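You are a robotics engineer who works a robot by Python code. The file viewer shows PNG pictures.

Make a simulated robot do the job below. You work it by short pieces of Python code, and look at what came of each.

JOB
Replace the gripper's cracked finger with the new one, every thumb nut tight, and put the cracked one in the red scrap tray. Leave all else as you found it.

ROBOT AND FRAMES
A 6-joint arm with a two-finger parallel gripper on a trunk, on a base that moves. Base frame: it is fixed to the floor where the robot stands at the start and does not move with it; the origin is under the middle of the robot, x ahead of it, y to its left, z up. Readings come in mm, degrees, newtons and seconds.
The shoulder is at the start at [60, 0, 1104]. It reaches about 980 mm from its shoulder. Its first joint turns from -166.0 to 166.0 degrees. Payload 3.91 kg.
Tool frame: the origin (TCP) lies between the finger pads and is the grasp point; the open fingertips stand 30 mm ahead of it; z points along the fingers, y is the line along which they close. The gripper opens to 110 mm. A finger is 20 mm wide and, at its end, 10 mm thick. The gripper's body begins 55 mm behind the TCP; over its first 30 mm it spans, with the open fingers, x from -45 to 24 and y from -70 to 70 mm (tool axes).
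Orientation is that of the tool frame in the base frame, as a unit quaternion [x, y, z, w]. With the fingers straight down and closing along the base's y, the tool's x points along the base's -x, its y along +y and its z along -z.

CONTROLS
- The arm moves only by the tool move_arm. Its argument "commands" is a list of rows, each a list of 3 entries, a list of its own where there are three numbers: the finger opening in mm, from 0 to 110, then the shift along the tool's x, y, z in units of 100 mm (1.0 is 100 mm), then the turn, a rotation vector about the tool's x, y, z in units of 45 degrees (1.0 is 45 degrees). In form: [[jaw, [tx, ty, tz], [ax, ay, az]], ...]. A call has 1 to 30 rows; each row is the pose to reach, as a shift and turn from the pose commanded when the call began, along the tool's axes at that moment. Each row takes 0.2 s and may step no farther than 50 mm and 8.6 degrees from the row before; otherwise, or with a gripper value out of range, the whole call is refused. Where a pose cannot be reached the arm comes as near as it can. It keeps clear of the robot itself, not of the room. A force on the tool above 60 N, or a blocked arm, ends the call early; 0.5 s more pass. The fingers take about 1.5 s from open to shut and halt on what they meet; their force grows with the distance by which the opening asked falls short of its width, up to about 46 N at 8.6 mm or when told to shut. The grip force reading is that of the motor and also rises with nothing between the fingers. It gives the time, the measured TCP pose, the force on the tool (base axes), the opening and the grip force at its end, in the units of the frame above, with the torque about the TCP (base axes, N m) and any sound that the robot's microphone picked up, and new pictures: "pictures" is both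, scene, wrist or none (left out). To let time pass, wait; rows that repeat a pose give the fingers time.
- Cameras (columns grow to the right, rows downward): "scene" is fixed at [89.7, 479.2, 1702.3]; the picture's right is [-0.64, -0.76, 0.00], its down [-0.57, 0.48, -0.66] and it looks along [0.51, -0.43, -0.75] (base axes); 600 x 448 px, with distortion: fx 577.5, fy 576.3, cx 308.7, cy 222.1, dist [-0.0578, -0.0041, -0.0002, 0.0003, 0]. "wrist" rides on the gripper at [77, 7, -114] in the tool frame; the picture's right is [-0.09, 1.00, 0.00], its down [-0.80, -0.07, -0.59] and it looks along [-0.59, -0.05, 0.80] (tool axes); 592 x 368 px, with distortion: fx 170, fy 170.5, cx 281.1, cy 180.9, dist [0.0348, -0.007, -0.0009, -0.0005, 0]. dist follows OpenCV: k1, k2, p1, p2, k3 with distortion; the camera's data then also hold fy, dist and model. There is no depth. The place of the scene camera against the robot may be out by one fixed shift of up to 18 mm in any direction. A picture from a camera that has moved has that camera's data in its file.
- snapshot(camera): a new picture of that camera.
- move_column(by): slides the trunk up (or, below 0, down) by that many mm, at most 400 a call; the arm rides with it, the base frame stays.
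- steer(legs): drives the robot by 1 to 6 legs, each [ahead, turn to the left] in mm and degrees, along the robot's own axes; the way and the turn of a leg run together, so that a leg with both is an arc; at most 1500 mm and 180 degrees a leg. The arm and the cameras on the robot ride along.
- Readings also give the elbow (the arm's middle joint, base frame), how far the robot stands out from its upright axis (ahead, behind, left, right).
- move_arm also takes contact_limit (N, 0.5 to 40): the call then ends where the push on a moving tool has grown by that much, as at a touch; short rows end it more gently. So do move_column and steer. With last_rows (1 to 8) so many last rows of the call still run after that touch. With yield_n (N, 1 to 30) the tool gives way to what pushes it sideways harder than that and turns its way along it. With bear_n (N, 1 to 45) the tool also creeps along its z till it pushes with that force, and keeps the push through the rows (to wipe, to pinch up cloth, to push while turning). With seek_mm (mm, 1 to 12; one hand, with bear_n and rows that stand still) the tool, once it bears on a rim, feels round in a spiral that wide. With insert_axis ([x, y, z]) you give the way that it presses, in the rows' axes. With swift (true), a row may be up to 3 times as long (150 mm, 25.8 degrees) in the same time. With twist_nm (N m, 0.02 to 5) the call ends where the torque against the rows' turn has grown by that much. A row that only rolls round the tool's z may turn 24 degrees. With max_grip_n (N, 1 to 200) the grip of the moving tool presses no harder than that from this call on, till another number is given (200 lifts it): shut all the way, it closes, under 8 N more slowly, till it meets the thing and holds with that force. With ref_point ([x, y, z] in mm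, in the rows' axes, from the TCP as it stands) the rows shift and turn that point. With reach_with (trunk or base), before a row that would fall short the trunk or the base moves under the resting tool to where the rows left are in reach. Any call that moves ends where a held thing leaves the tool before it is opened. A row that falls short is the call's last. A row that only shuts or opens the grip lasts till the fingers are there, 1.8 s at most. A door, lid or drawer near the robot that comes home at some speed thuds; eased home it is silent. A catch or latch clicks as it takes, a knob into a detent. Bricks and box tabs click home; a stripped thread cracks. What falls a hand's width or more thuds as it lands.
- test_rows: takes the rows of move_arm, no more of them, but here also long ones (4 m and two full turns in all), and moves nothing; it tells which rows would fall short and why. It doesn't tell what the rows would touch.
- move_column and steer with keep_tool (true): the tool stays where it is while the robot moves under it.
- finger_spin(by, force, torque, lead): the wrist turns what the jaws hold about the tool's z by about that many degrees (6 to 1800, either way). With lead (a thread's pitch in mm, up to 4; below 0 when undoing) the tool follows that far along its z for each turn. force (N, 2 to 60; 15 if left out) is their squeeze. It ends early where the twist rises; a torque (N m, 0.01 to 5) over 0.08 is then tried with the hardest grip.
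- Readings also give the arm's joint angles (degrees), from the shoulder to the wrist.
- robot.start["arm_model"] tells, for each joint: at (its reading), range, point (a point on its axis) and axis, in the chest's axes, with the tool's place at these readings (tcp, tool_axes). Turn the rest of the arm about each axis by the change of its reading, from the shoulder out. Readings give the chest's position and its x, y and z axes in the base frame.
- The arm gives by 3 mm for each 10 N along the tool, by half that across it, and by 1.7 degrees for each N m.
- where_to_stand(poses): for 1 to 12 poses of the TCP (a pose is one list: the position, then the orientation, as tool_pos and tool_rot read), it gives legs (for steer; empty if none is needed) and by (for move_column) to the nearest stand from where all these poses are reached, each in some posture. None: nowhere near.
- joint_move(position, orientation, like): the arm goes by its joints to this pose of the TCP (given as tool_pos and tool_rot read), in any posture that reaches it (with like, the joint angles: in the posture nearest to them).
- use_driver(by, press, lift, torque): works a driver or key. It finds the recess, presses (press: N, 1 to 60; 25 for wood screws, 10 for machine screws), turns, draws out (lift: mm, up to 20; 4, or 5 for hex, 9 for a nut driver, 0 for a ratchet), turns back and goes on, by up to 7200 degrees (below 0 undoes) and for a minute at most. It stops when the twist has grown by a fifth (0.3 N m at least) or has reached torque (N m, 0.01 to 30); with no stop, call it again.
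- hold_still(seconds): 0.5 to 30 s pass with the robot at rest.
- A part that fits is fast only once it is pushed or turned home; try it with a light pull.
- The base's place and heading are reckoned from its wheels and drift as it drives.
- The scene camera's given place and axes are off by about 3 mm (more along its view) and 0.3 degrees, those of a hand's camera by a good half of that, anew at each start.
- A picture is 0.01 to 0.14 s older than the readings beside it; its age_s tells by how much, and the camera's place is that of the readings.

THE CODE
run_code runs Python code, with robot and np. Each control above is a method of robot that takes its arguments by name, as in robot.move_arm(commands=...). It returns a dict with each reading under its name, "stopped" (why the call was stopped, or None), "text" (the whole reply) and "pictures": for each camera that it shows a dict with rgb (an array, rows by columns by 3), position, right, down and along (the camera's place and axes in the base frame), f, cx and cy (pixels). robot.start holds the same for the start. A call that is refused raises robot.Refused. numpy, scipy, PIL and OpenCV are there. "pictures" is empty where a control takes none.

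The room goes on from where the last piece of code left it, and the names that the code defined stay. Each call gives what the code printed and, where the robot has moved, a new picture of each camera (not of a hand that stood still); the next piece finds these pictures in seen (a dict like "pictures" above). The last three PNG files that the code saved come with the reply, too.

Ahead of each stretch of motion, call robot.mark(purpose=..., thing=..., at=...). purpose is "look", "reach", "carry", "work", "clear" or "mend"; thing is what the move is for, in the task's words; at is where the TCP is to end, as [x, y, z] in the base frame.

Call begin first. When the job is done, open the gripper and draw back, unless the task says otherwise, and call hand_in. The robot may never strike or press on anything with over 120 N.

Request:
begin()

```text
The code runs in /workdir/runs/start0.
time_s: 0.0
tool_pos: [417.0, -253.8, 1117.2]
tool_rot: [0.0, 1.0, 0.0, 0.0]
contact_force: [0.2, 0.0, 0.4]
torque: [0.0, 0.01, -0.03]
gripper_width: 110.0
finger_force: 0.1
joint angles: [35.4, 10.2, 0.0, 112.7, 0.0, 57.1, -35.4]
elbow: [148.0, -61.4, 1492.4]
trunk travel left (down, up): [-529.0, 81.0]
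robot x, y, heading: [1.2, 1.4, -0.1]
stands out: [476.0, 260.0, 263.0, 324.0]
chest position: [0.2, -0.9, 1103.7]
chest axes: [[1.0, 0.0, -0.0001], [0.0, 1.0, 0.0], [0.0001, 0.0, 1.0]]
at 0 s; pictures: scene, wrist
```

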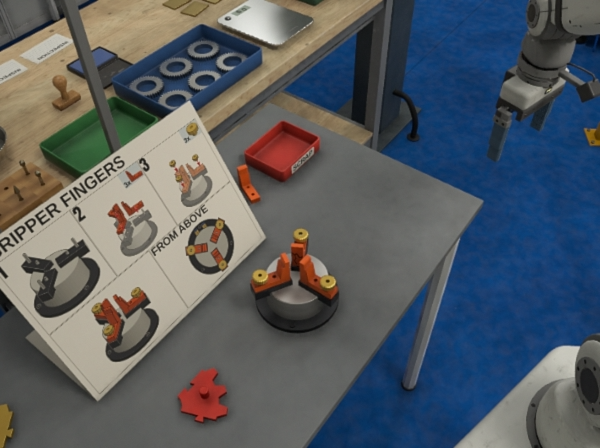

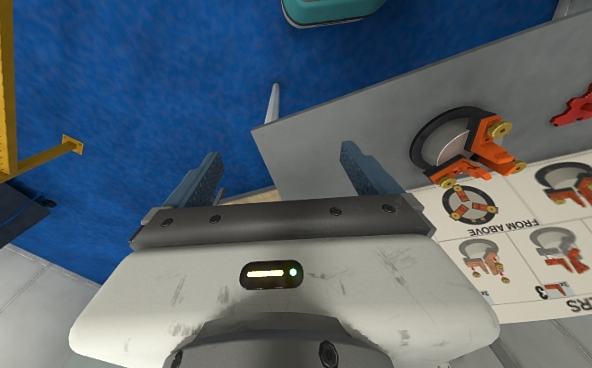

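```python
import cv2, json
from PIL import Image
s=robot.start
print(s.keys())
for k,v in s.items():
    if k not in('pictures','text'): print(k,v)
for c,p in s['pictures'].items():
    print(c,{k:v for k,v in p.items() if k!='rgb'})
def crop(img,box,sc,name):
    im=Image.fromarray(img).crop(box); im=im.resize((int(im.width*sc),int(im.height*sc)),Image.BICUBIC); im.save(name)
sc=s['pictures']['scene']['rgb']
crop(sc,(230,210,360,345),7,'a.png')
crop(sc,(0,90,280,410),3.5,'b.png')
crop(sc,(220,110,340,220),7,'c.png')
```

```text
dict_keys(['stopped', 'text', 'time_s', 'tool_pos', 'tool_rot', 'contact_force', 'torque', 'gripper_width', 'finger_force', 'joint angles', 'elbow', 'trunk travel left (down, up)', 'robot x, y, heading', 'stands out', 'chest position', 'chest axes', 'pictures', 'arm_model'])
stopped None
time_s 0.0
tool_pos [417.0, -253.8, 1117.2]
tool_rot [0.0, 1.0, 0.0, 0.0]
contact_force [0.2, 0.0, 0.4]
torque [0.0, 0.01, -0.03]
gripper_width 110.0
finger_force 0.1
joint angles [35.4, 10.2, 0.0, 112.7, 0.0, 57.1, -35.4]
elbow [148.0, -61.4, 1492.4]
trunk travel left (down, up) [-529.0, 81.0]
robot x, y, heading [1.2, 1.4, -0.1]
stands out [476.0, 260.0, 263.0, 324.0]
chest position [0.2, -0.9, 1103.7]
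chest axes [[1.0, 0.0, -0.0001], [0.0, 1.0, 0.0], [0.0001, 0.0, 1.0]]
arm_model {'at': [35.41, 10.2, 0.0, 112.72, 0.0, 57.08, -35.41], 'range': [[-164.0, 164.0], [-84.0, 118.0], [0.0, 0.0], [2.0, 147.0], [-164.0, 164.0], [-115.0, 115.0], [-172.0, 172.0]], 'point': [[59.9, 0.0, -159.8], [59.9, 0.0, 0.2], [77.2, -12.3, 118.3], [147.9, -62.6, 387.2], [245.7, -132.1, 354.5], [417.8, -254.5, 217.8], [417.8, -254.5, 147.8]], 'axis': [[0.0001, 0.0, -1.0], [0.5794, 0.815, 0.0], [0.0, 0.0, 0.0], [0.5794, 0.815, 0.0], [0.6842, -0.4864, -0.5434], [0.5794, 0.815, 0.0], [0.0001, 0.0, -1.0]], 'slides': [False, False, False, False, False, False, False], 'tcp': [417.8, -254.5, 12.8], 'tool_axes': [[-1.0, 0.0, -0.0001], [0.0, 1.0, 0.0], [0.0001, 0.0, -1.0]]}
scene {'position': array([  89.7,  479.2, 1702.3]), 'right': array([-0.6443, -0.7648,  0.    ]), 'down': array([-0.573 ,  0.4827, -0.6623]), 'along': array([ 0.5065, -0.4267, -0.7493]), 'f': 577.5, 'cx': 308.7, 'cy': 222.1, 'fy': 576.3, 'dist': array([-0.0578, -0.0041, -0.0002,  0.0003,  0.    ]), 'model': 'radial', 'age_s': 0.089}
wrist {'position': array([ 340.8, -248.5, 1231.1]), 'right': array([ 0.0885,  0.996 , -0.0019]), 'down': array([ 0.8017, -0.0701,  0.5935]), 'along': array([ 0.591 , -0.0541, -0.8048]), 'f': 170.0, 'cx': 281.1, 'cy': 180.9, 'fy': 170.5, 'dist': array([ 0.0348, -0.007 , -0.0009, -0.0005,  0.    ]), 'model': 'radial', 'age_s': 0.089}
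at 0 s; pictures: a.png, b.png, c.png
```

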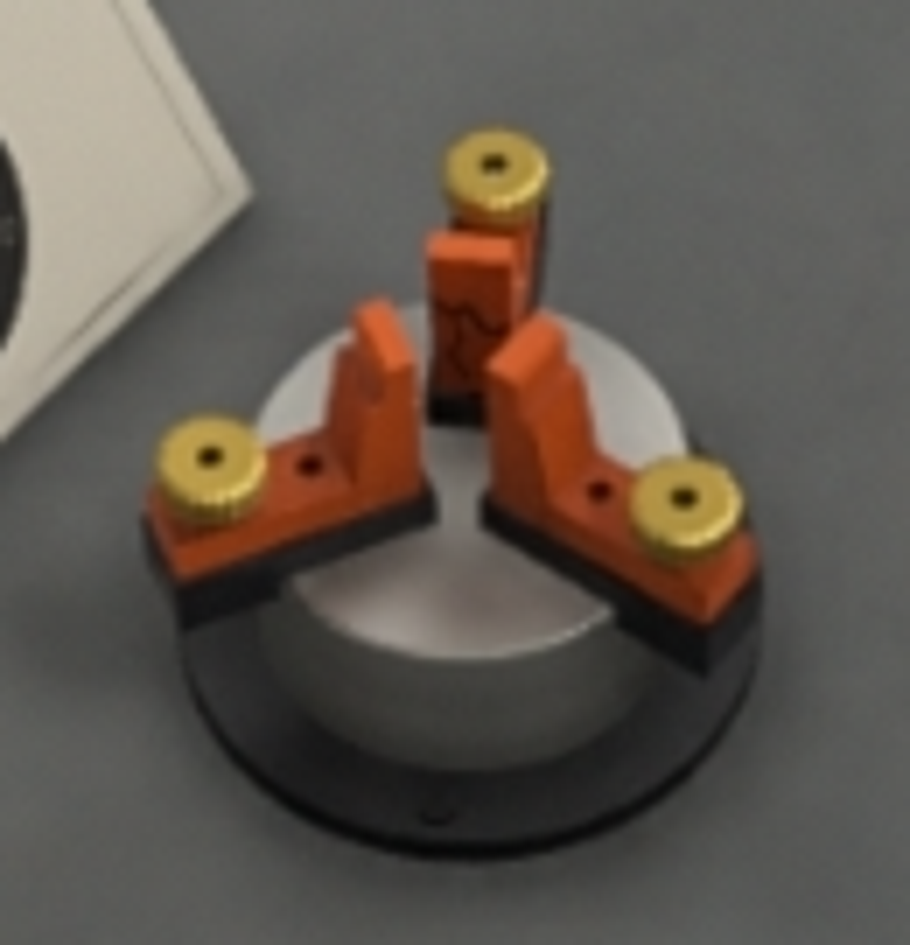

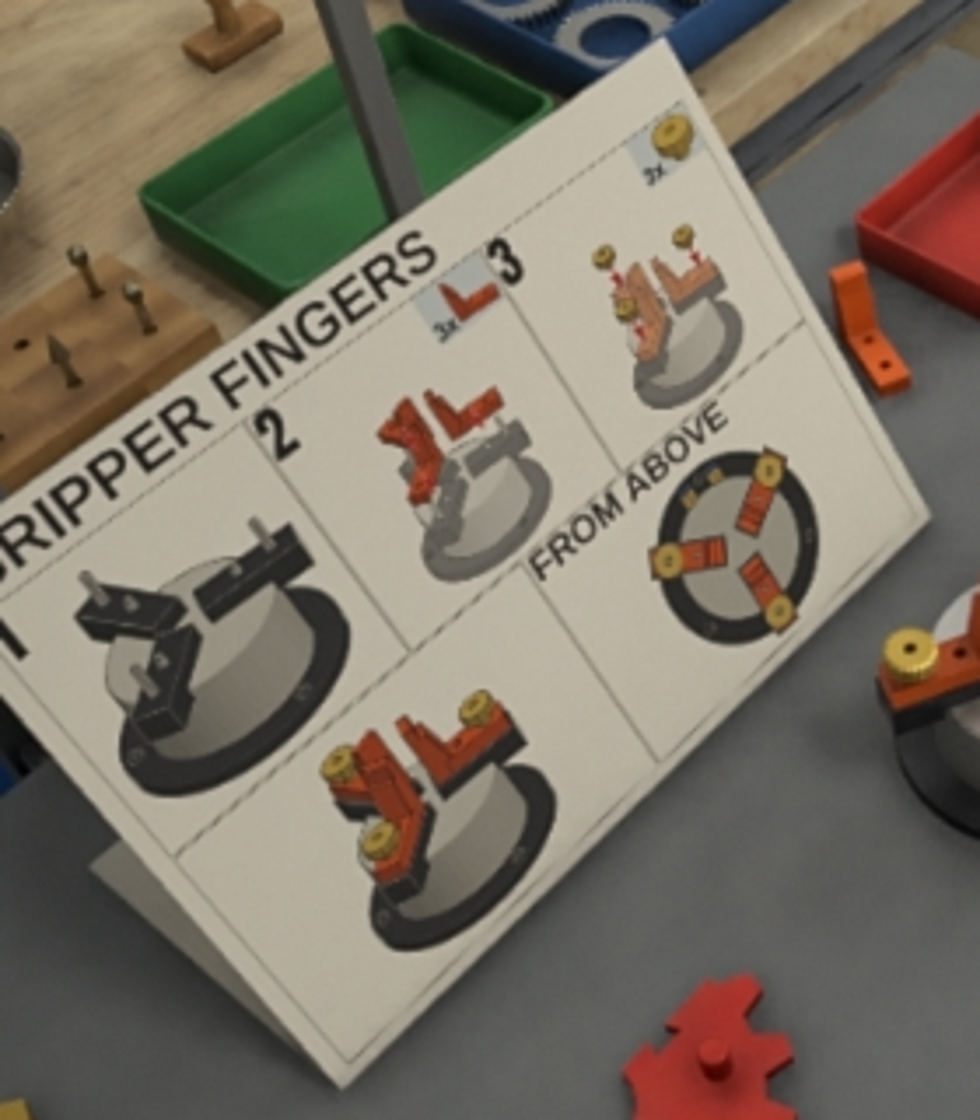

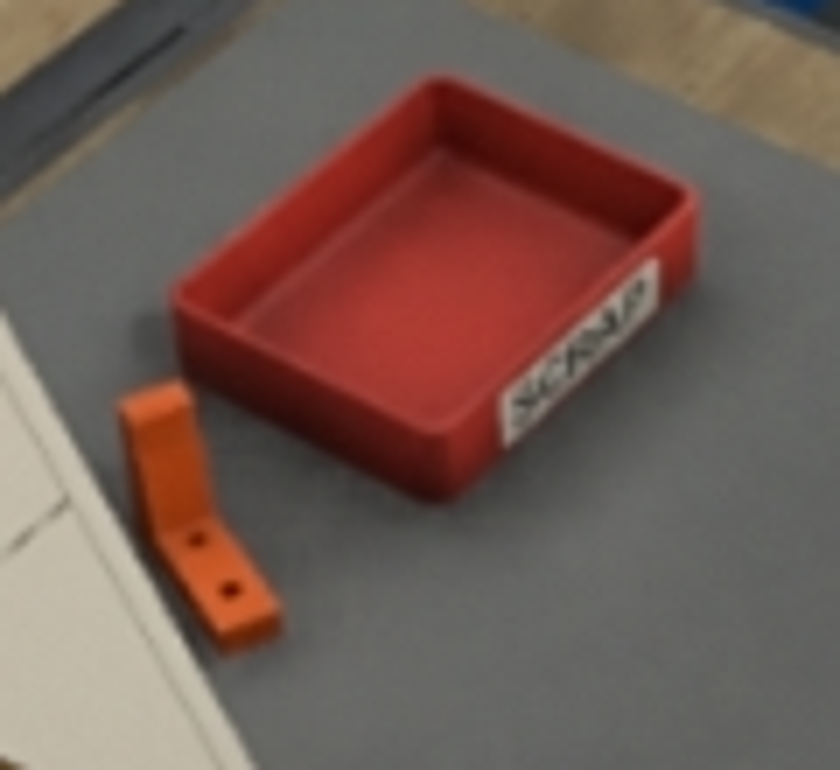

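```python
from scipy.spatial.transform import Rotation as Rot
def avg(cam,n=6):
    ps=[robot.snapshot(camera=cam)['pictures'][cam] for _ in range(n)]
    p=dict(ps[-1]); p['rgb']=np.clip(np.mean([q['rgb'].astype(float) for q in ps],0)+.5,0,255).astype(np.uint8); return p
def Kd(p): return np.array([[p['f'],0,p['cx']],[0,p['fy'],p['cy']],[0,0,1.]]),np.array(p['dist'],float)
def Rm(p):
    R=np.array([p['right'],p['down'],p['along']],float).T
    u,_,vt=np.linalg.svd(R); return u@vt
def ray(p,uv):
    K,d=Kd(p); x=cv2.undistortPointsIter(np.array([[uv]],float),K,d,None,None,(3,100,1e-9))[0,0]
    v=Rm(p)@np.array([x[0],x[1],1]); return np.array(p['position'],float),v/np.linalg.norm(v)
def proj(p,X):
    K,d=Kd(p); X=np.atleast_2d(np.array(X,float)); Y=(X-p['position'])@Rm(p)
    return cv2.projectPoints(Y,np.zeros(3),np.zeros(3),K,d)[0][:,0]
def onz(p,uv,z):
    o,v=ray(p,uv); return o+v*(z-o[2])/v[2]
def tri(*obs):
    A=np.zeros((3,3));b=np.zeros(3);rs=[ray(p,uv) for p,uv in obs]
    for o,v in rs:
        M=np.eye(3)-np.outer(v,v);A+=M;b+=M@o
    X=np.linalg.solve(A,b)
    return X,[float(np.linalg.norm(np.cross(X-o,v))) for o,v in rs]
def unc(box,sc,xy): return (box[0]+(xy[0]+.5)/sc-.5, box[1]+(xy[1]+.5)/sc-.5)
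np.set_printoptions(precision=2,suppress=True)
S0=avg('scene');W0=avg('wrist')
crop(S0['rgb'],(230,210,360,345),7,'a.png')
crop(W0['rgb'],(400,90,540,200),7,'b.png')
crop(S0['rgb'],(0,0,600,448),2,'c.png')
```

```text
at 0 s; pictures: a.png, b.png, c.png
```

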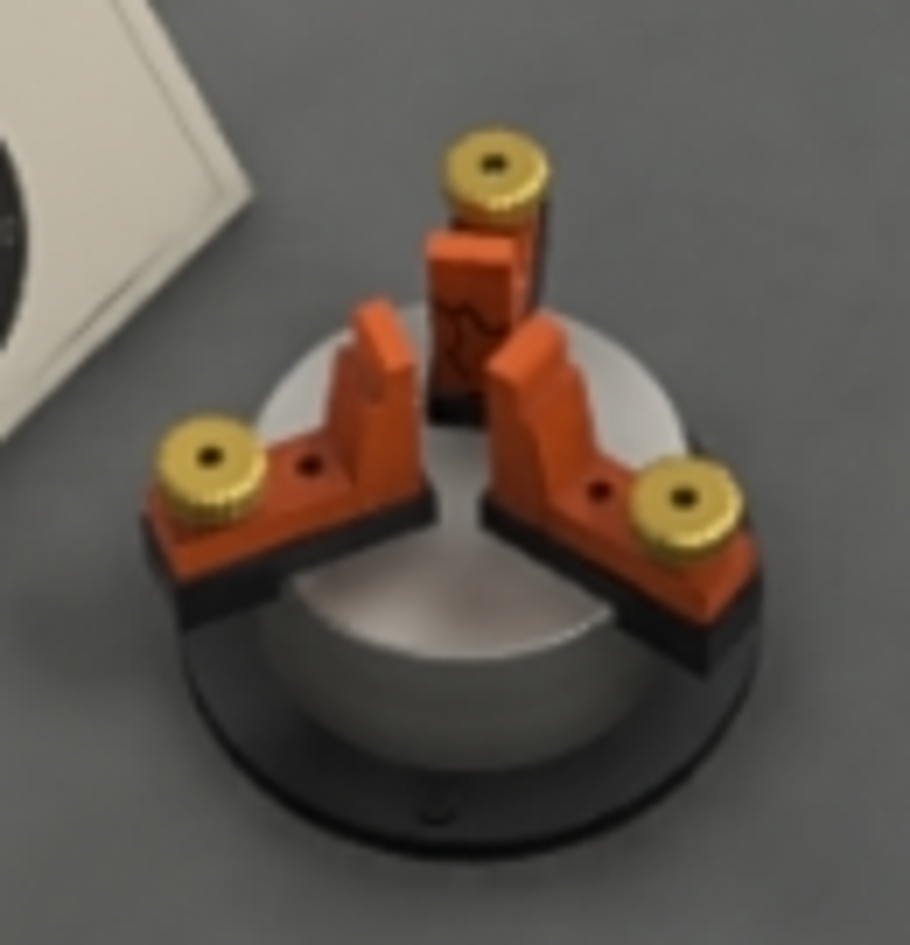

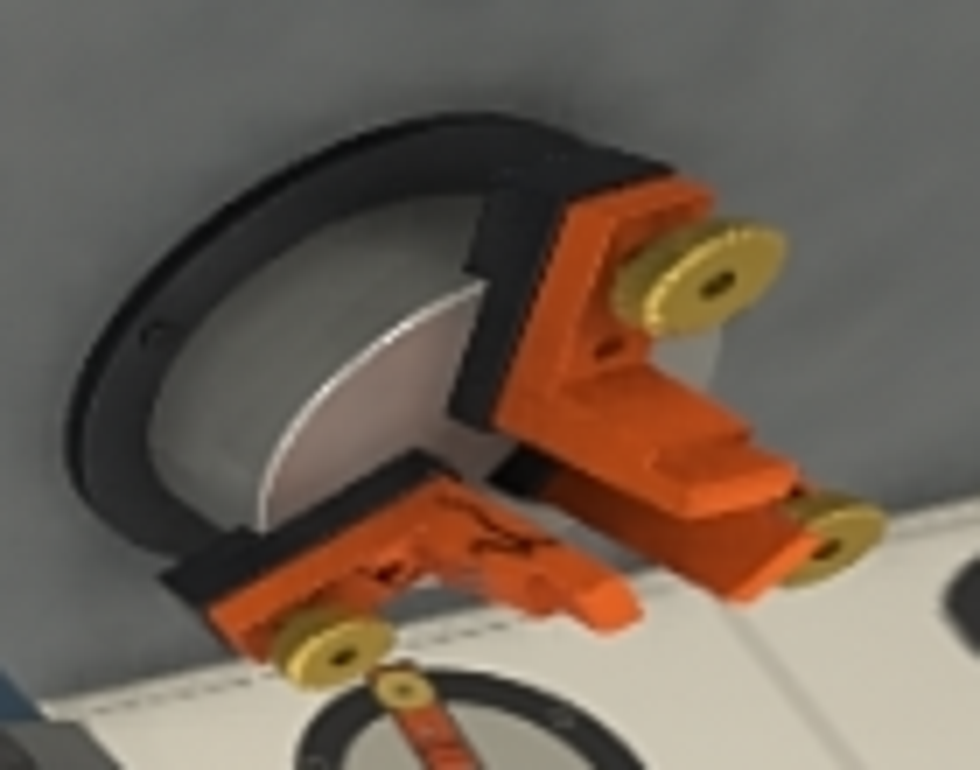

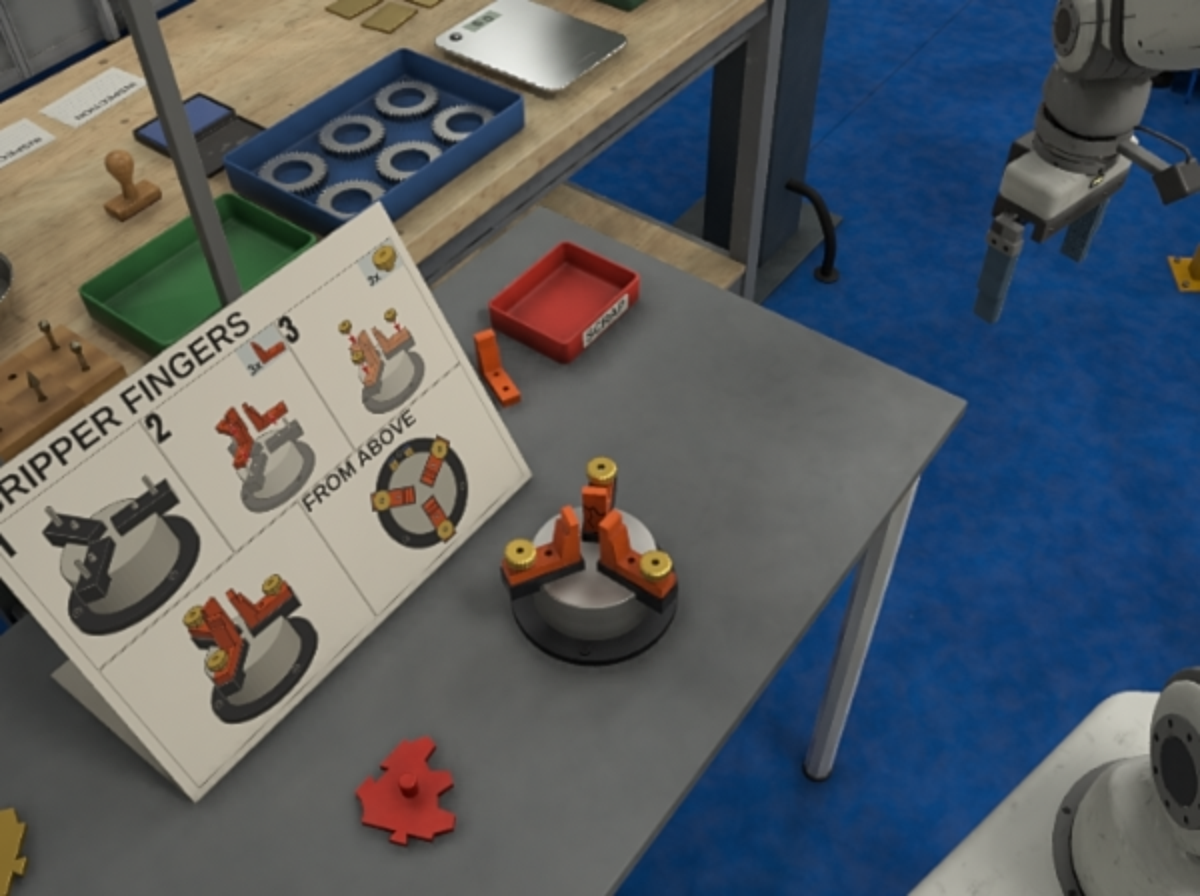

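```python
bs=(230,210,360,345);bw=(400,90,540,200)
for n,a,b in [('nutC',(494,162),(343,656)),('nutR',(684,497),(717,284)),('nutL',(209,456),(826,547))]:
    print(n,tri((S0,unc(bs,7,a)),(W0,unc(bw,7,b))))
print('corner',tri((S0,(482.5,200.5)),(W0,(251,129.5))))
# own fingertips in the scene
for y in(-60,60):
  for x in (-10,10):
    print(proj(S0,[417+x,-253.8+y,1087.2]))
crop(S0['rgb'],(470,50,600,180),7,'a.png')
crop(W0['rgb'],(0,0,592,368),2,'b.png')
```

```text
nutC (array([589.82,  75.91, 945.25]), [2.0557303614548363, 2.055730361455122])
nutR (array([482.15, 107.32, 946.31]), [3.054205566054531, 3.0542055660544434])
nutL (array([561.95, 183.76, 946.42]), [2.562356033158359, 2.5623560331583644])
corner (array([ 483.35, -332.61,  832.01]), [6.2057431627811885, 6.205743162781117])
[[547.81 128.76]]
[[537.88 122.94]]
[[504.46 159.55]]
[[494.37 153.07]]
at 0 s; pictures: a.png, b.png
```

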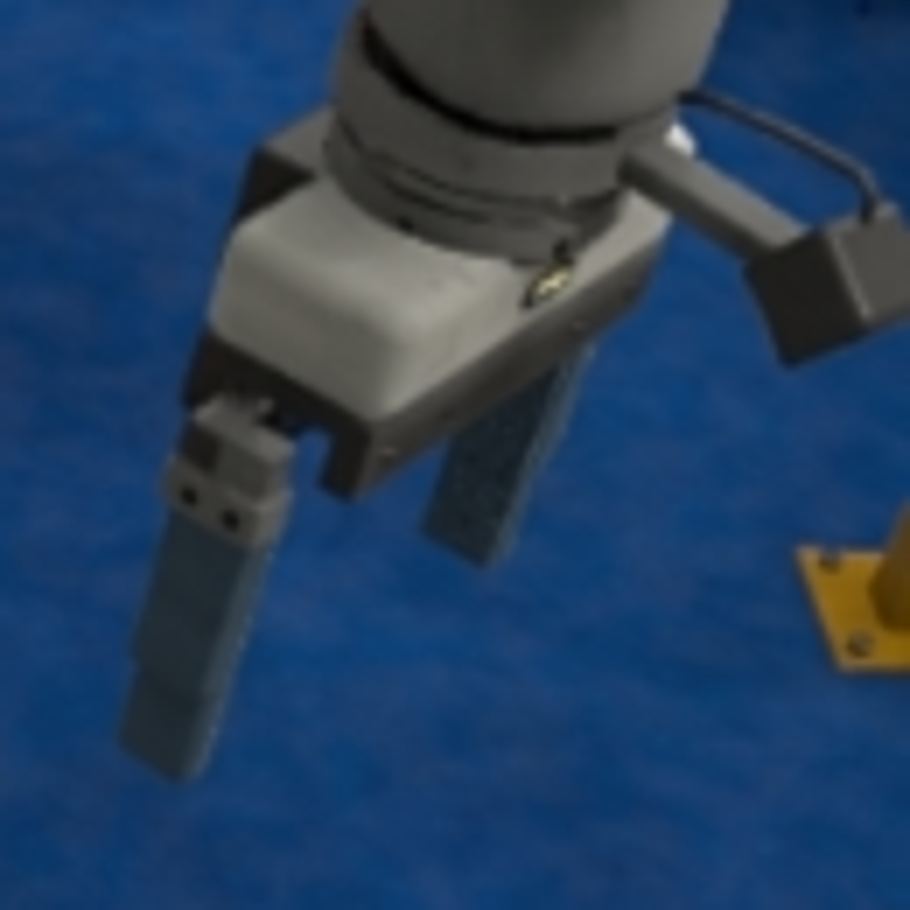

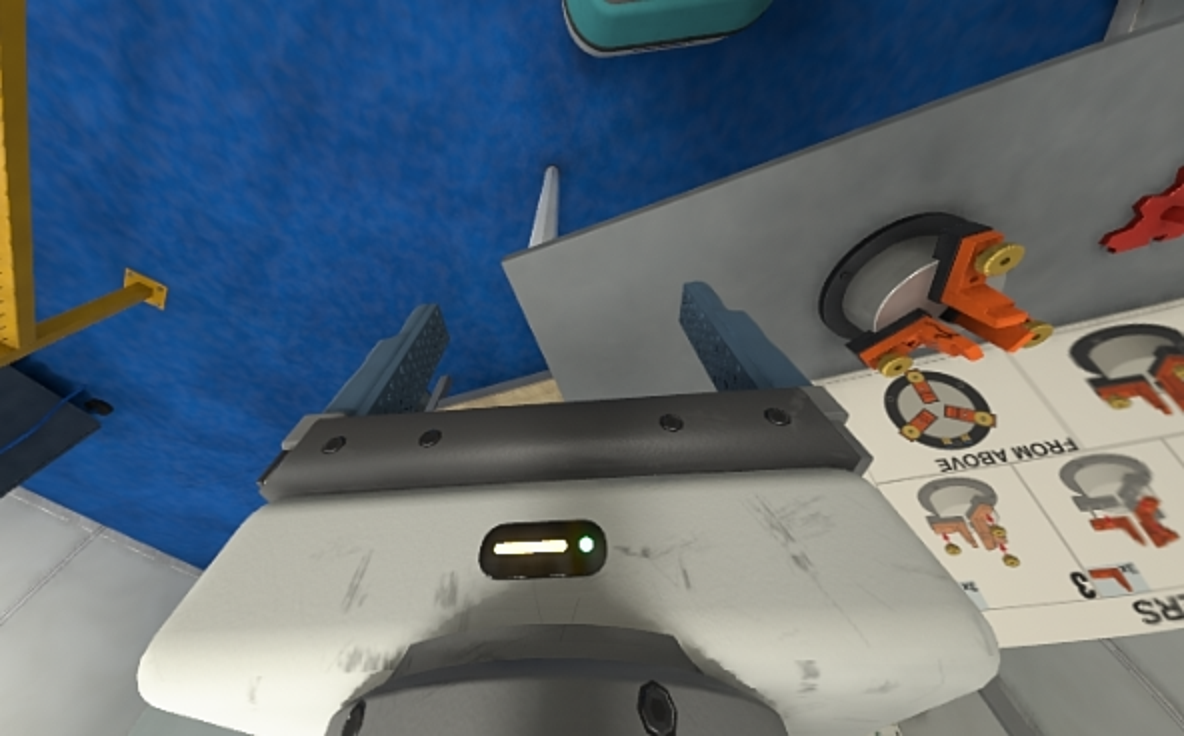

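```python
from scipy.optimize import least_squares
bf=(470,50,600,180)
tips=[((10,65),(120,745)),((-10,65),(180,784)),((-10,55),(203,771)),((10,-55),(421,530)),((-10,-55),(484,568)),((-10,-65),(505,553))]
pairs=[(unc(bs,7,a),unc(bw,7,b)) for a,b in[((494,162),(343,656)),((684,497),(717,284)),((209,456),(826,547))]]+[((482.5,200.5),(250.5,130))]
def sh(p,d):
    q=dict(p);q['position']=np.array(p['position'])+d;return q
def res(d):
    q=sh(S0,d);r=[]
    for (x,y),uv in tips: r+=list(proj(q,[417+x,-253.8+y,1087.2])[0]-unc(bf,7,uv))
    for a,b in pairs: r.append(tri((q,a),(W0,b))[1][0])
    return np.array(r+list(d/12))
print(res(np.zeros(3)))
o=least_squares(res,np.zeros(3));print(o.x,o.fun)
dS=o.x;Sc=sh(S0,dS)
for a,b in pairs: print(tri((Sc,a),(W0,b)))
# wrist fingertips
for y in(-65,-55,55,65):
    print(y,proj(W0,[[407,-253.8+y,1087.2],[427,-253.8+y,1087.2]]))
crop(W0['rgb'],(180,125,400,215),5,'a.png')
```

```text
[ 5.72 -1.59  7.25 -0.65  7.81 -1.52  6.46 -1.16  7.39 -0.74  7.79 -1.01
  2.06  3.05  2.56  5.8   0.    0.    0.  ]
[-10.22  -2.83   7.15] [-1.47 -0.79 -0.1   0.09  0.46 -0.75 -0.69 -0.14  0.09  0.23  0.49 -0.03
  0.17  0.11  0.34  1.8  -0.85 -0.24  0.6 ]
(array([584.07,  70.53, 949.06]), [0.170178902584702, 0.1701789025849182])
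(array([477.42, 101.85, 949.32]), [0.10897703905611451, 0.1089770390562107])
(array([557.34, 178.45, 948.8 ]), [0.3428374765297392, 0.3428374765296769])
(array([ 475.94, -332.01,  843.36]), [1.8008742217578408, 1.800874221757875])
-65 [[212.18 151.23]
 [218.86 169.46]]
-55 [[222.81 150.42]
 [228.74 168.74]]
55 [[343.61 140.51]
 [340.84 160.23]]
65 [[355.18 139.49]
 [351.54 159.39]]
at 0 s; pictures: a.png
```

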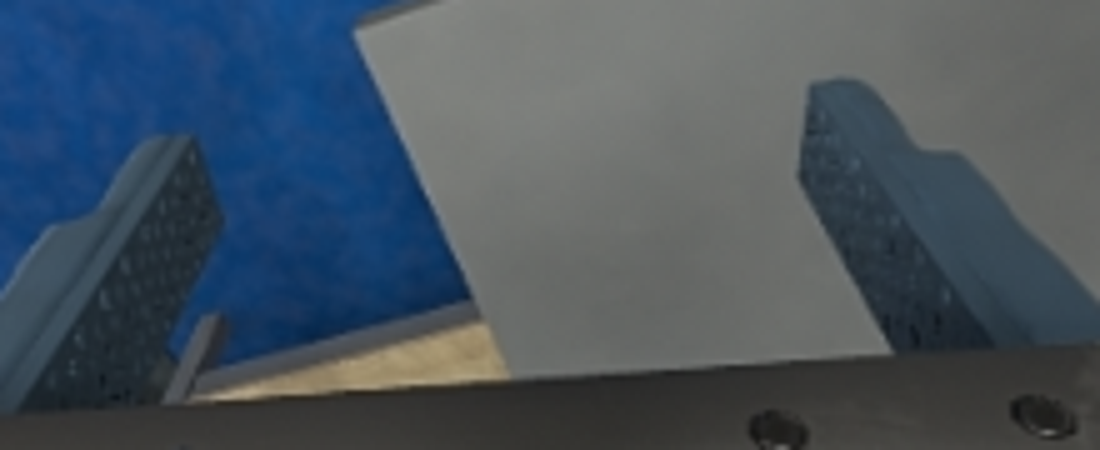

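```python
zt=848
for n,uv in [('card bottom right',(265.7,237.7)),('card bottom left',(98,400.5)),('card back left',(26,337.5)),('tbl far corner',(268.5,102)),('tbl near',(482.5,200.5))]:
    print(n,onz(Sc,uv,zt))
bc=(220,110,340,220)
for n,xy,z in [('hole1',(231,589),zt+9),('hole2',(196,540),zt+9),('endL',(220,635),zt+9),('endR',(281,610),zt+9),('tipL',(120,402),zt+52),('tipR',(180,380),zt+52),('tray a',(440,428),zt+30),('b',(172,300),zt+30),('c',(440,72),zt+30),('d',(700,190),zt+30),('tray a bottom',(438,503),zt)]:
    print(n,onz(Sc,unc(bc,7,xy),z))
for n,a,b in [('R pin hole',(600,491),(609,349)),('R foot outer top corner',(708,597),(709,190)),('R foot outer top corner2',(757,537),(605,217)),('R tip in a',(504,385),(795,488)),('R tip in b',(546,312),(686,494)),('C tip in',(428,256),(641,600)),('L tip',(397,372),(815,542))]:
    print(n,tri((Sc,unc(bs,7,a)),(W0,unc(bw,7,b))))
# card top right corner: lies in the vertical plane through bottom right corner
A=onz(Sc,(265.7,237.7),zt);B=onz(Sc,(98,400.5),zt);e=(B-A)/np.linalg.norm(B-A)
o,v=ray(Sc,(189.5,100.5));t=((A-o)@e)/(v@e);print('card top right',o+t*v,e)
```

```text
card bottom right [684.68  75.89 848.  ]
card bottom left [587.96 483.58 848.  ]
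card back left [771.88 527.83 848.  ]
tbl far corner [1026.07 -192.33  848.  ]
tbl near [ 475.75 -327.89  848.  ]
hole1 [790.14  28.97 857.  ]
hole2 [813.34  24.81 857.  ]
endL [777.09  42.57 857.  ]
endR [773.74  22.88 857.  ]
tipL [836.95  30.9  900.  ]
tipR [833.28  11.92 900.  ]
tray a [786.59 -47.62 878.  ]
b [884.79 -20.11 878.  ]
c [ 919.08 -152.46  878.  ]
d [ 819.43 -178.46  878.  ]
tray a bottom [786.55 -45.53 848.  ]
R pin hole (array([500.78, 107.37, 932.24]), [0.19212551210820059, 0.19212551210811418])
R foot outer top corner (array([461.87, 107.47, 931.23]), [0.18266636830419303, 0.1826663683043499])
R foot outer top corner2 (array([466.64,  87.57, 931.25]), [0.6276125122943936, 0.6276125122941844])
R tip in a (array([518.37, 123.  , 971.86]), [2.1301790439686603, 2.130179043968557])
R tip in b (array([523.68, 102.97, 971.17]), [2.3614348637355502, 2.3614348637354374])
C tip in (array([555.68, 112.79, 970.16]), [1.7956324081830881, 1.795632408182929])
L tip (array([536.29, 139.44, 971.42]), [1.2184481955647921, 1.2184481955652442])
card top right [ 831.48  110.72 1108.42] [-0.23  0.97 -0.  ]
at 0 s; pictures: none, as the robot has not moved
```

```python
st={'r':robot.start}
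Rdown=Rot.from_quat([0,1,0,0])
def Ry(yaw): return Rot.from_euler('z',yaw,degrees=True)*Rdown
def pose(r=None):
    r=r or st['r']; return np.array(r['tool_pos'],float),Rot.from_quat(r['tool_rot'])
def yawof(R):
    x=R.apply([-1,0,0]); return np.degrees(np.arctan2(x[1],x[0]))
def show(r):
    st['r']=r;p,R=pose(r)
    print('t',r['time_s'],'pos',p,'yaw %.2f'%yawof(R),'tilt',np.degrees(R.apply([0,0,1])[:2]),'F',r['contact_force'],'T',r['torque'],'w',r['gripper_width'],'gf',r['finger_force'],'stop',r['stopped'])
    return r
def path_rows(wps,jaw0=None,v=40,w=8,nmin=2):
    # wps: list of (pos,Rot,jaw); polyline with rounded corners and eased ends
    p0,R0=pose(); j0=st.get('jaw',110) if jaw0 is None else jaw0
    P=[np.r_[0,0,0,0,0,0,j0]]
    for p,R,j in wps:
        P.append(np.r_[R0.inv().apply(np.array(p,float)-p0),np.degrees((R0.inv()*R).as_rotvec()),j])
    P=np.array(P);d=np.diff(P,axis=0)
    L=np.maximum(np.maximum(np.linalg.norm(d[:,:3],axis=1)/v,np.linalg.norm(d[:,3:6],axis=1)/w),1e-6)
    S=np.r_[0,np.cumsum(L)];n=max(nmin,int(np.ceil(S[-1]+2)))
    k=np.arange(n);wt=np.minimum(1,np.minimum((k+1)/3,(n-k)/3));s=np.cumsum(wt)/wt.sum()*S[-1]
    Q=np.array([np.interp(s,S,P[:,i]) for i in range(7)]).T
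    return [[float(round(q[6],1)),[float(x) for x in q[:3]/100],[float(x) for x in q[3:6]/45]] for q in Q]
def go(wps,v=40,w=8,jaw=None,hold=0,**kw):
    rows=path_rows(wps,v=v,w=w)
    if jaw is not None:
        for r in rows:r[0]=jaw
    rows+= [rows[-1]]*hold
    assert len(rows)<=30,len(rows)
    r=robot.move_arm(commands=rows,**kw);st['jaw']=rows[-1][0]
    return show(r)
robot.mark(purpose='reach',thing="cracked finger's thumb nut",at=[584,70.5,971])
go([([555,0,1060],Ry(0),40)],jaw=40)
W1=avg('wrist');r1=st['r']
crop(W1['rgb'],(250,80,450,210),5,'a.png')
```

```text
t 2.5 pos [ 557.1    1.  1061.5] yaw -0.11 tilt [-0.11 -0.23] F [0.8, -0.8, -1.2] T [0.0, -0.02, 0.01] w 40.1 gf 0.1 stop None
at 2 s; pictures: scene, wrist, a.png
```

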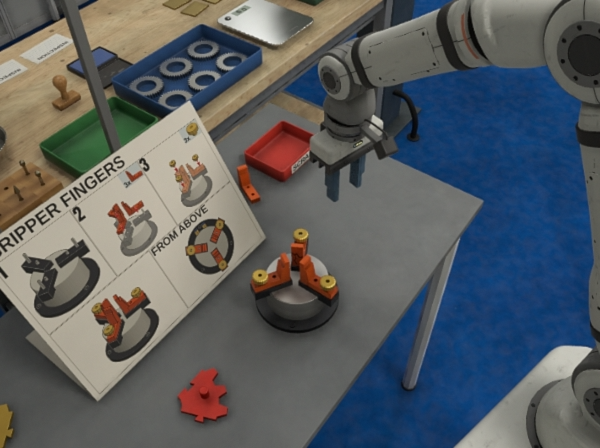

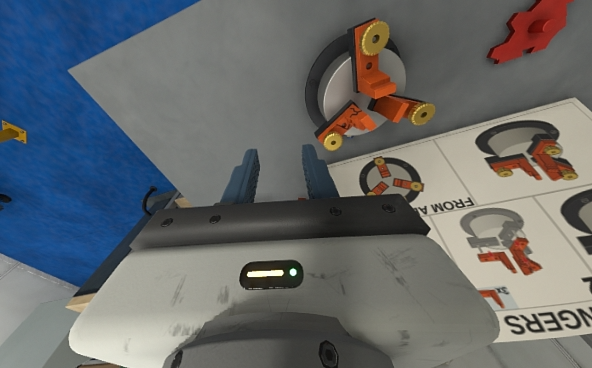

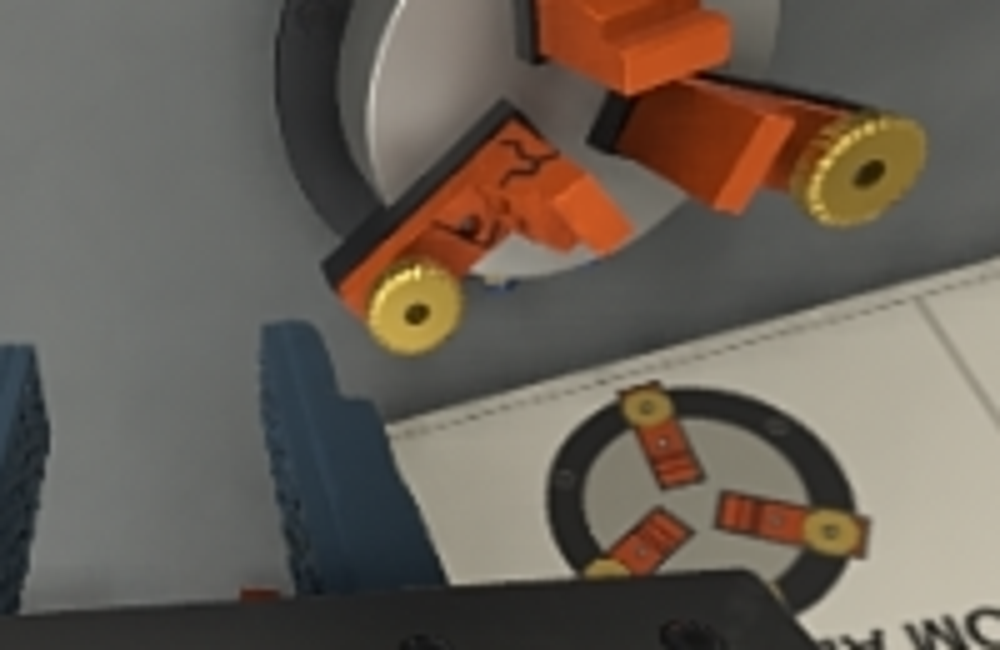

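```python
def hole(p,uv,rad=4,it=3):
    g=p['rgb'][:,:,0].astype(float);u,v=uv
    from scipy.ndimage import map_coordinates
    for _ in range(it):
        yy,xx=np.mgrid[-rad:rad+.01:.25,-rad:rad+.01:.25];rr=np.hypot(xx,yy)
        I=map_coordinates(g,[v+yy,u+xx],order=1)
        bg=np.median(I[(rr>rad*.8)&(rr<=rad)]);mn=I[rr<=rad].min()
        w=np.clip((bg-I)/(bg-mn)-.25,0,.4)*(rr<=rad)
        u+=(w*xx).sum()/w.sum();v+=(w*yy).sum()/w.sum()
    return np.array([u,v])
N={'C':np.array([584.07,70.53,949.06]),'R':np.array([477.42,101.85,949.32]),'L':np.array([557.34,178.45,948.8])}
for k,X in N.items():
    ob=[]
    for p,rad in((Sc,4),(W0,3),(W1,6)):
        uv=proj(p,X)[0];h=hole(p,uv,rad);ob.append((p,h));print(k,uv,h)
    print(tri(*ob),tri(ob[1],ob[2]))
print({k:v for k,v in W1.items() if k!='rgb'})
print(r1['text'])
crop(W1['rgb'],(295,5,445,160),6,'a.png')
crop(W1['rgb'],(225,130,345,210),8,'b.png')
S1=avg('scene');crop(S1['rgb'],(300,130,390,210),10,'c.png')
```

```text
C [300.19 232.8 ] [300.08 232.92]
C [448.57 183.37] [448.59 183.43]
C [332.94 141.47] [332.94 142.33]
(array([584.64,  70.7 , 948.93]), [0.47800912384027255, 0.29451763562960015, 0.721524116543286]) (array([584.98,  70.88, 948.83]), [0.4890141380460712, 0.4890141380459384])
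R [327.32 280.62] [327.23 280.67]
R [501.99 130.21] [502.14 130.2 ]
R [375.25  37.84] [375.55  38.3 ]
(array([477.57, 102.13, 949.3 ]), [0.16250584253525865, 0.13320769809144276, 0.2610836821550758]) (array([477.7 , 102.48, 948.91]), [0.12232875779546656, 0.12232875779560316])
L [259.53 274.9 ] [259.57 274.77]
L [517.56 167.9 ] [517.99 168.15]
L [422.81 113.35] [423.45 114.3 ]
(array([557.62, 178.64, 949.59]), [0.5409672672183414, 0.1775551751878711, 0.7086151798536174]) (array([558.55, 180.16, 948.36]), [0.24593789777187935, 0.24593789777192374])
{'position': array([ 480.2,    7.7, 1175.4]), 'right': array([ 0.09,  1.  , -0.  ]), 'down': array([ 0.8 , -0.07,  0.59]), 'along': array([ 0.59, -0.06, -0.81]), 'f': 170.0, 'cx': 281.1, 'cy': 180.9, 'fy': 170.5, 'dist': array([ 0.03, -0.01, -0.  , -0.  ,  0.  ]), 'model': 'radial', 'age_s': 0.073}
time_s: 2.5
tool_pos: [557.1, 1.0, 1061.5]
tool_rot: [0.001, 1.0, -0.002, -0.001]
contact_force: [0.8, -0.8, -1.2]
torque: [0.0, -0.02, 0.01]
gripper_width: 40.1
finger_force: 0.1
joint angles: [-0.2, 21.4, 0.0, 106.2, -0.2, 52.5, 0.4]
elbow: [239.2, -0.9, 1462.0]
joints allow a turn about the tool's z of: [170.0, -170.0]
trunk travel left (down, up): [-529.0, 81.0]
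robot x, y, heading: [1.2, 1.4, -0.1]
stands out: [603.0, 260.0, 263.0, 263.0]
chest position: [0.3, -0.9, 1103.7]
chest axes: [[1.0, 0.0, -0.0002], [0.0, 1.0, 0.0], [0.0002, 0.0, 1.0]]
at 2 s; pictures: a.png, b.png, c.png
```

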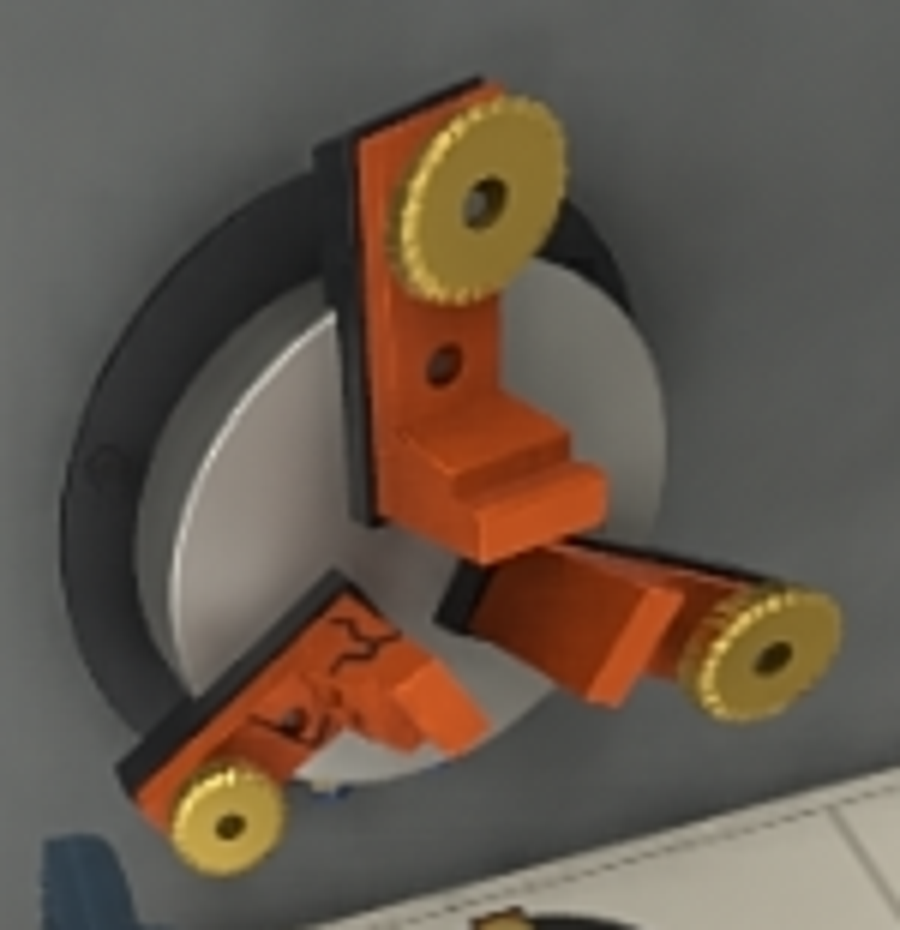

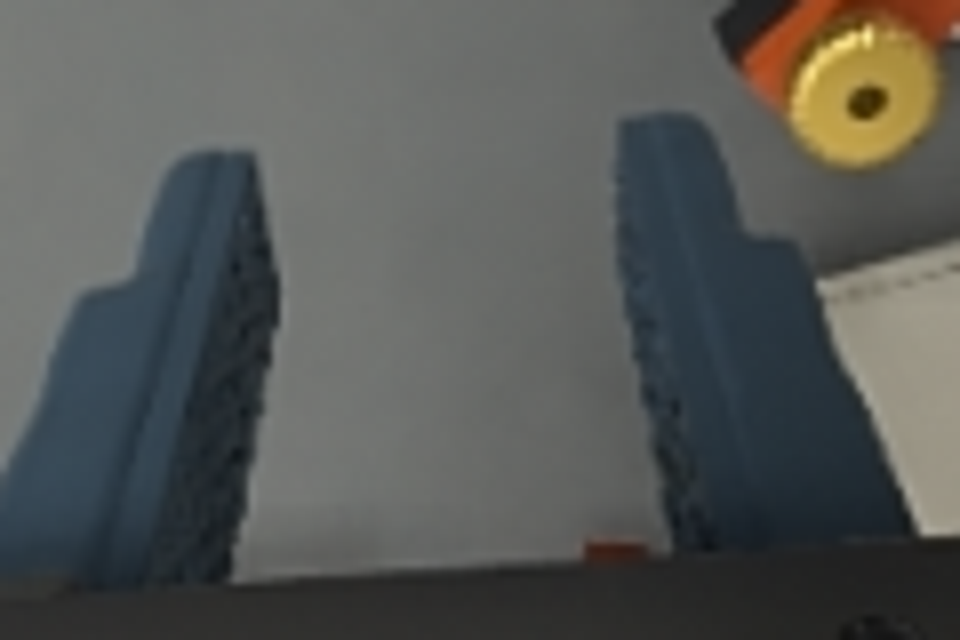

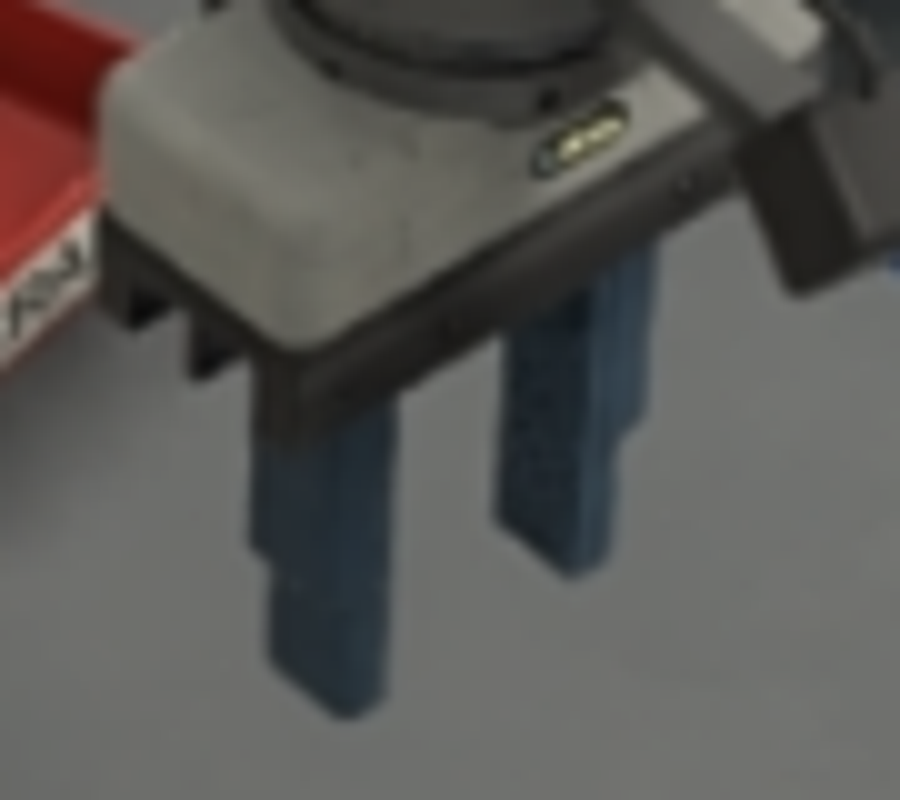

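```python
p0_,R0_=pose(robot.start);p1_,R1_=pose(r1)
for p,R,W in((p0_,R0_,W0),(p1_,R1_,W1)):
    print(R.inv().apply(W['position']-p),np.degrees((R.inv()*Rot.from_matrix(Rm(W))).as_rotvec()))
camT=(R0_.inv().apply(W0['position']-p0_)+R1_.inv().apply(W1['position']-p1_))/2
camR=R1_.inv()*Rot.from_matrix(Rm(W1))
def toolpose_from(W):
    R=Rot.from_matrix(Rm(W))*camR.inv(); return W['position']-R.apply(camT),R
def mk(p,pos,R):
    q=dict(p);M=R.as_matrix();q.update(position=np.array(pos),right=M[:,0],down=M[:,1],along=M[:,2]);return q
VIEWS={0:W0,1:W1}
OBS=[] # (cam 'S' or view id, name, uv, sigma)
TIPS=[] # (cam 'S'/'W', view, (x, side, outer, jaw), uv, sigma)
for k,X in N.items():
    for c,p,rad in(('S',Sc,4),(0,W0,3),(1,W1,6)): OBS.append((c,k,hole(p,proj(p,X)[0],rad),.2))
b1=(295,5,445,160)
OBS+=[('S','pinR',hole(Sc,unc(bs,7,(600,491)),3.5),.3),(0,'pinR',unc(bw,7,(609,349)),.5),(1,'pinR',hole(W1,unc(b1,6,(444,365)),6),.3)]
OBS+=[('S','corner',(482.8,200.7),.7),(0,'corner',(250.4,130.6),.5),(1,'corner',(67.5,70),1)]
for (x,y),uv in tips: TIPS.append(('S',0,(-x,np.sign(y),abs(y)>60,110),unc(bf,7,uv),.7))
bb=(300,130,390,210)
for a,uv in[((-10,1,1),(268,668)),((10,1,1),(345,725)),((10,1,0),(386,702)),((-10,-1,0),(494,524)),((10,-1,0),(571,582)),((10,-1,1),(610,561))]: TIPS.append(('S',1,a+(40.1,),unc(bb,10,uv),.7))
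bb=(180,125,400,215)
for a,uv in[((10,-1,0),(194,136)),((-10,-1,0),(225,218)),((10,1,0),(809,82)),((-10,1,0),(798,177))]: TIPS.append(('W',0,a+(110,),unc(bb,5,uv),.5))
bb=(225,130,345,210)
for a,uv in[((10,-1,0),(257,151)),((-10,-1,0),(282,298)),((10,1,0),(617,118))]: TIPS.append(('W',1,a+(40.1,),unc(bb,8,uv),.5))
PT=dict(N);PT['pinR']=np.array([500.8,107.4,932.]);PT['corner']=np.array([476,-330,846.])
def rv(a): return Rot.from_rotvec(np.radians(a))
CAL={}
def BA(verbose=True):
    names=sorted({o[1] for o in OBS});vs=sorted(VIEWS)
    def unpack(x):
        Scam=mk(S0,S0['position']+x[0:3],rv(x[3:6])*Rot.from_matrix(Rm(S0)))
        cT=camT+x[6:9];cR=rv(x[9:12])*camR;f=x[12:15];T={};Wc={}
        for i,v in enumerate(vs):
            e=x[15+6*i:21+6*i];p,R=toolpose_from(VIEWS[v]);p=p+e[:3];R=rv(e[3:])*R;T[v]=(p,R);Wc[v]=mk(VIEWS[v],p+R.apply(cT),R*cR)
        o=15+6*len(vs);P={n:x[o+3*i:o+3*i+3] for i,n in enumerate(names)}
        return Scam,cT,cR,f,T,Wc,P
    def res(x):
        Scam,cT,cR,f,T,Wc,P=unpack(x);r=[x[0:3]/10,x[3:6]/.3,x[6:9]/2,x[9:12]/.2,f/1]
        for i in range(len(vs)):
            e=x[15+6*i:21+6*i];r+=[e[:3]/.6,e[3:]/.12]
        for c,n,uv,s in OBS: r.append((proj(Scam if c=='S' else Wc[c],P[n])[0]-uv)/s)
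        for c,v,(tx,sd,out,jaw),uv,s in TIPS:
            X=T[v][0]+T[v][1].apply([tx+np.sign(tx)*f[0],sd*(jaw/2+f[1]+out*(9+f[2])),30])
            r.append((proj(Scam if c=='S' else Wc[v],X)[0]-uv)/s)
        return np.concatenate(r)
    x0=np.r_[dS,np.zeros(12+6*len(vs)),np.concatenate([PT[n] for n in names])]
    o=least_squares(res,x0);Scam,cT,cR,f,T,Wc,P=unpack(o.x);PT.update(P)
    CAL.update(S=Scam,cT=cT,cR=cR,T=T,W=Wc)
    if verbose:
        sd=np.sqrt(np.diag(np.linalg.inv(o.jac.T@o.jac)))
        print('chi2',2*o.cost,'n',len(o.fun)-len(x0),'scene',o.x[:6],'wrist',o.x[6:12],'f',f)
        for i,v in enumerate(vs):print(' view',v,o.x[15+6*i:21+6*i],T[v][0])
        for i,n in enumerate(names):print(' ',n,P[n],sd[15+6*len(vs)+3*i:][:3])
BA()
```

```text
[  76.2    5.3 -113.9] [-27.46 -30.18  91.51]
[  77.14    6.09 -113.77] [-27.58 -30.12  91.5 ]
chi2 15.483016616515407 n 53 scene [-7.19 -0.56 10.66  0.04  0.1  -0.15] wrist [-0.55  1.8   1.01 -0.13 -0.1   0.06] f [-0.56  0.72 -0.15]
 view 0 [ 0.19  0.16  0.14  0.02 -0.03 -0.01] [ 417.56 -254.3  1117.36]
 view 1 [-0.16 -0.16 -0.18 -0.01 -0.01  0.  ] [ 556.47    1.24 1061.25]
  C [585.1   71.94 950.64] [0.96 0.81 1.28]
  L [558.61 179.61 951.05] [1.03 1.1  1.43]
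  R [478.71 103.29 950.81] [0.83 0.86 1.27]
  corner [ 475.83 -329.15  846.42] [1.33 1.66 2.39]
  pinR [501.98 108.7  933.49] [0.9  0.92 1.42]
at 2 s; pictures: none, as the robot has not moved
```

```python
go([([585,72,1008],Ry(-25),34)],jaw=34,v=30,w=7)
W2=avg('wrist');r2=st['r'];S2=avg('scene')
p,R=pose();print(R.inv().apply(W2['position']-p),toolpose_from(W2)[0])
crop(W2['rgb'],(225,0,425,190),5,'a.png')
crop(S2['rgb'],(260,170,360,290),8,'b.png')
```

```text
t 4.1 pos [ 584.2   71.4 1005.2] yaw -24.96 tilt [-0.09  0.14] F [0.9, -0.5, 0.2] T [0.02, -0.01, 0.04] w 34.0 gf 0.1 stop None
[  77.87    5.98 -114.91] [ 583.74   71.95 1006.64]
at 4 s; pictures: scene, wrist, a.png, b.png
```

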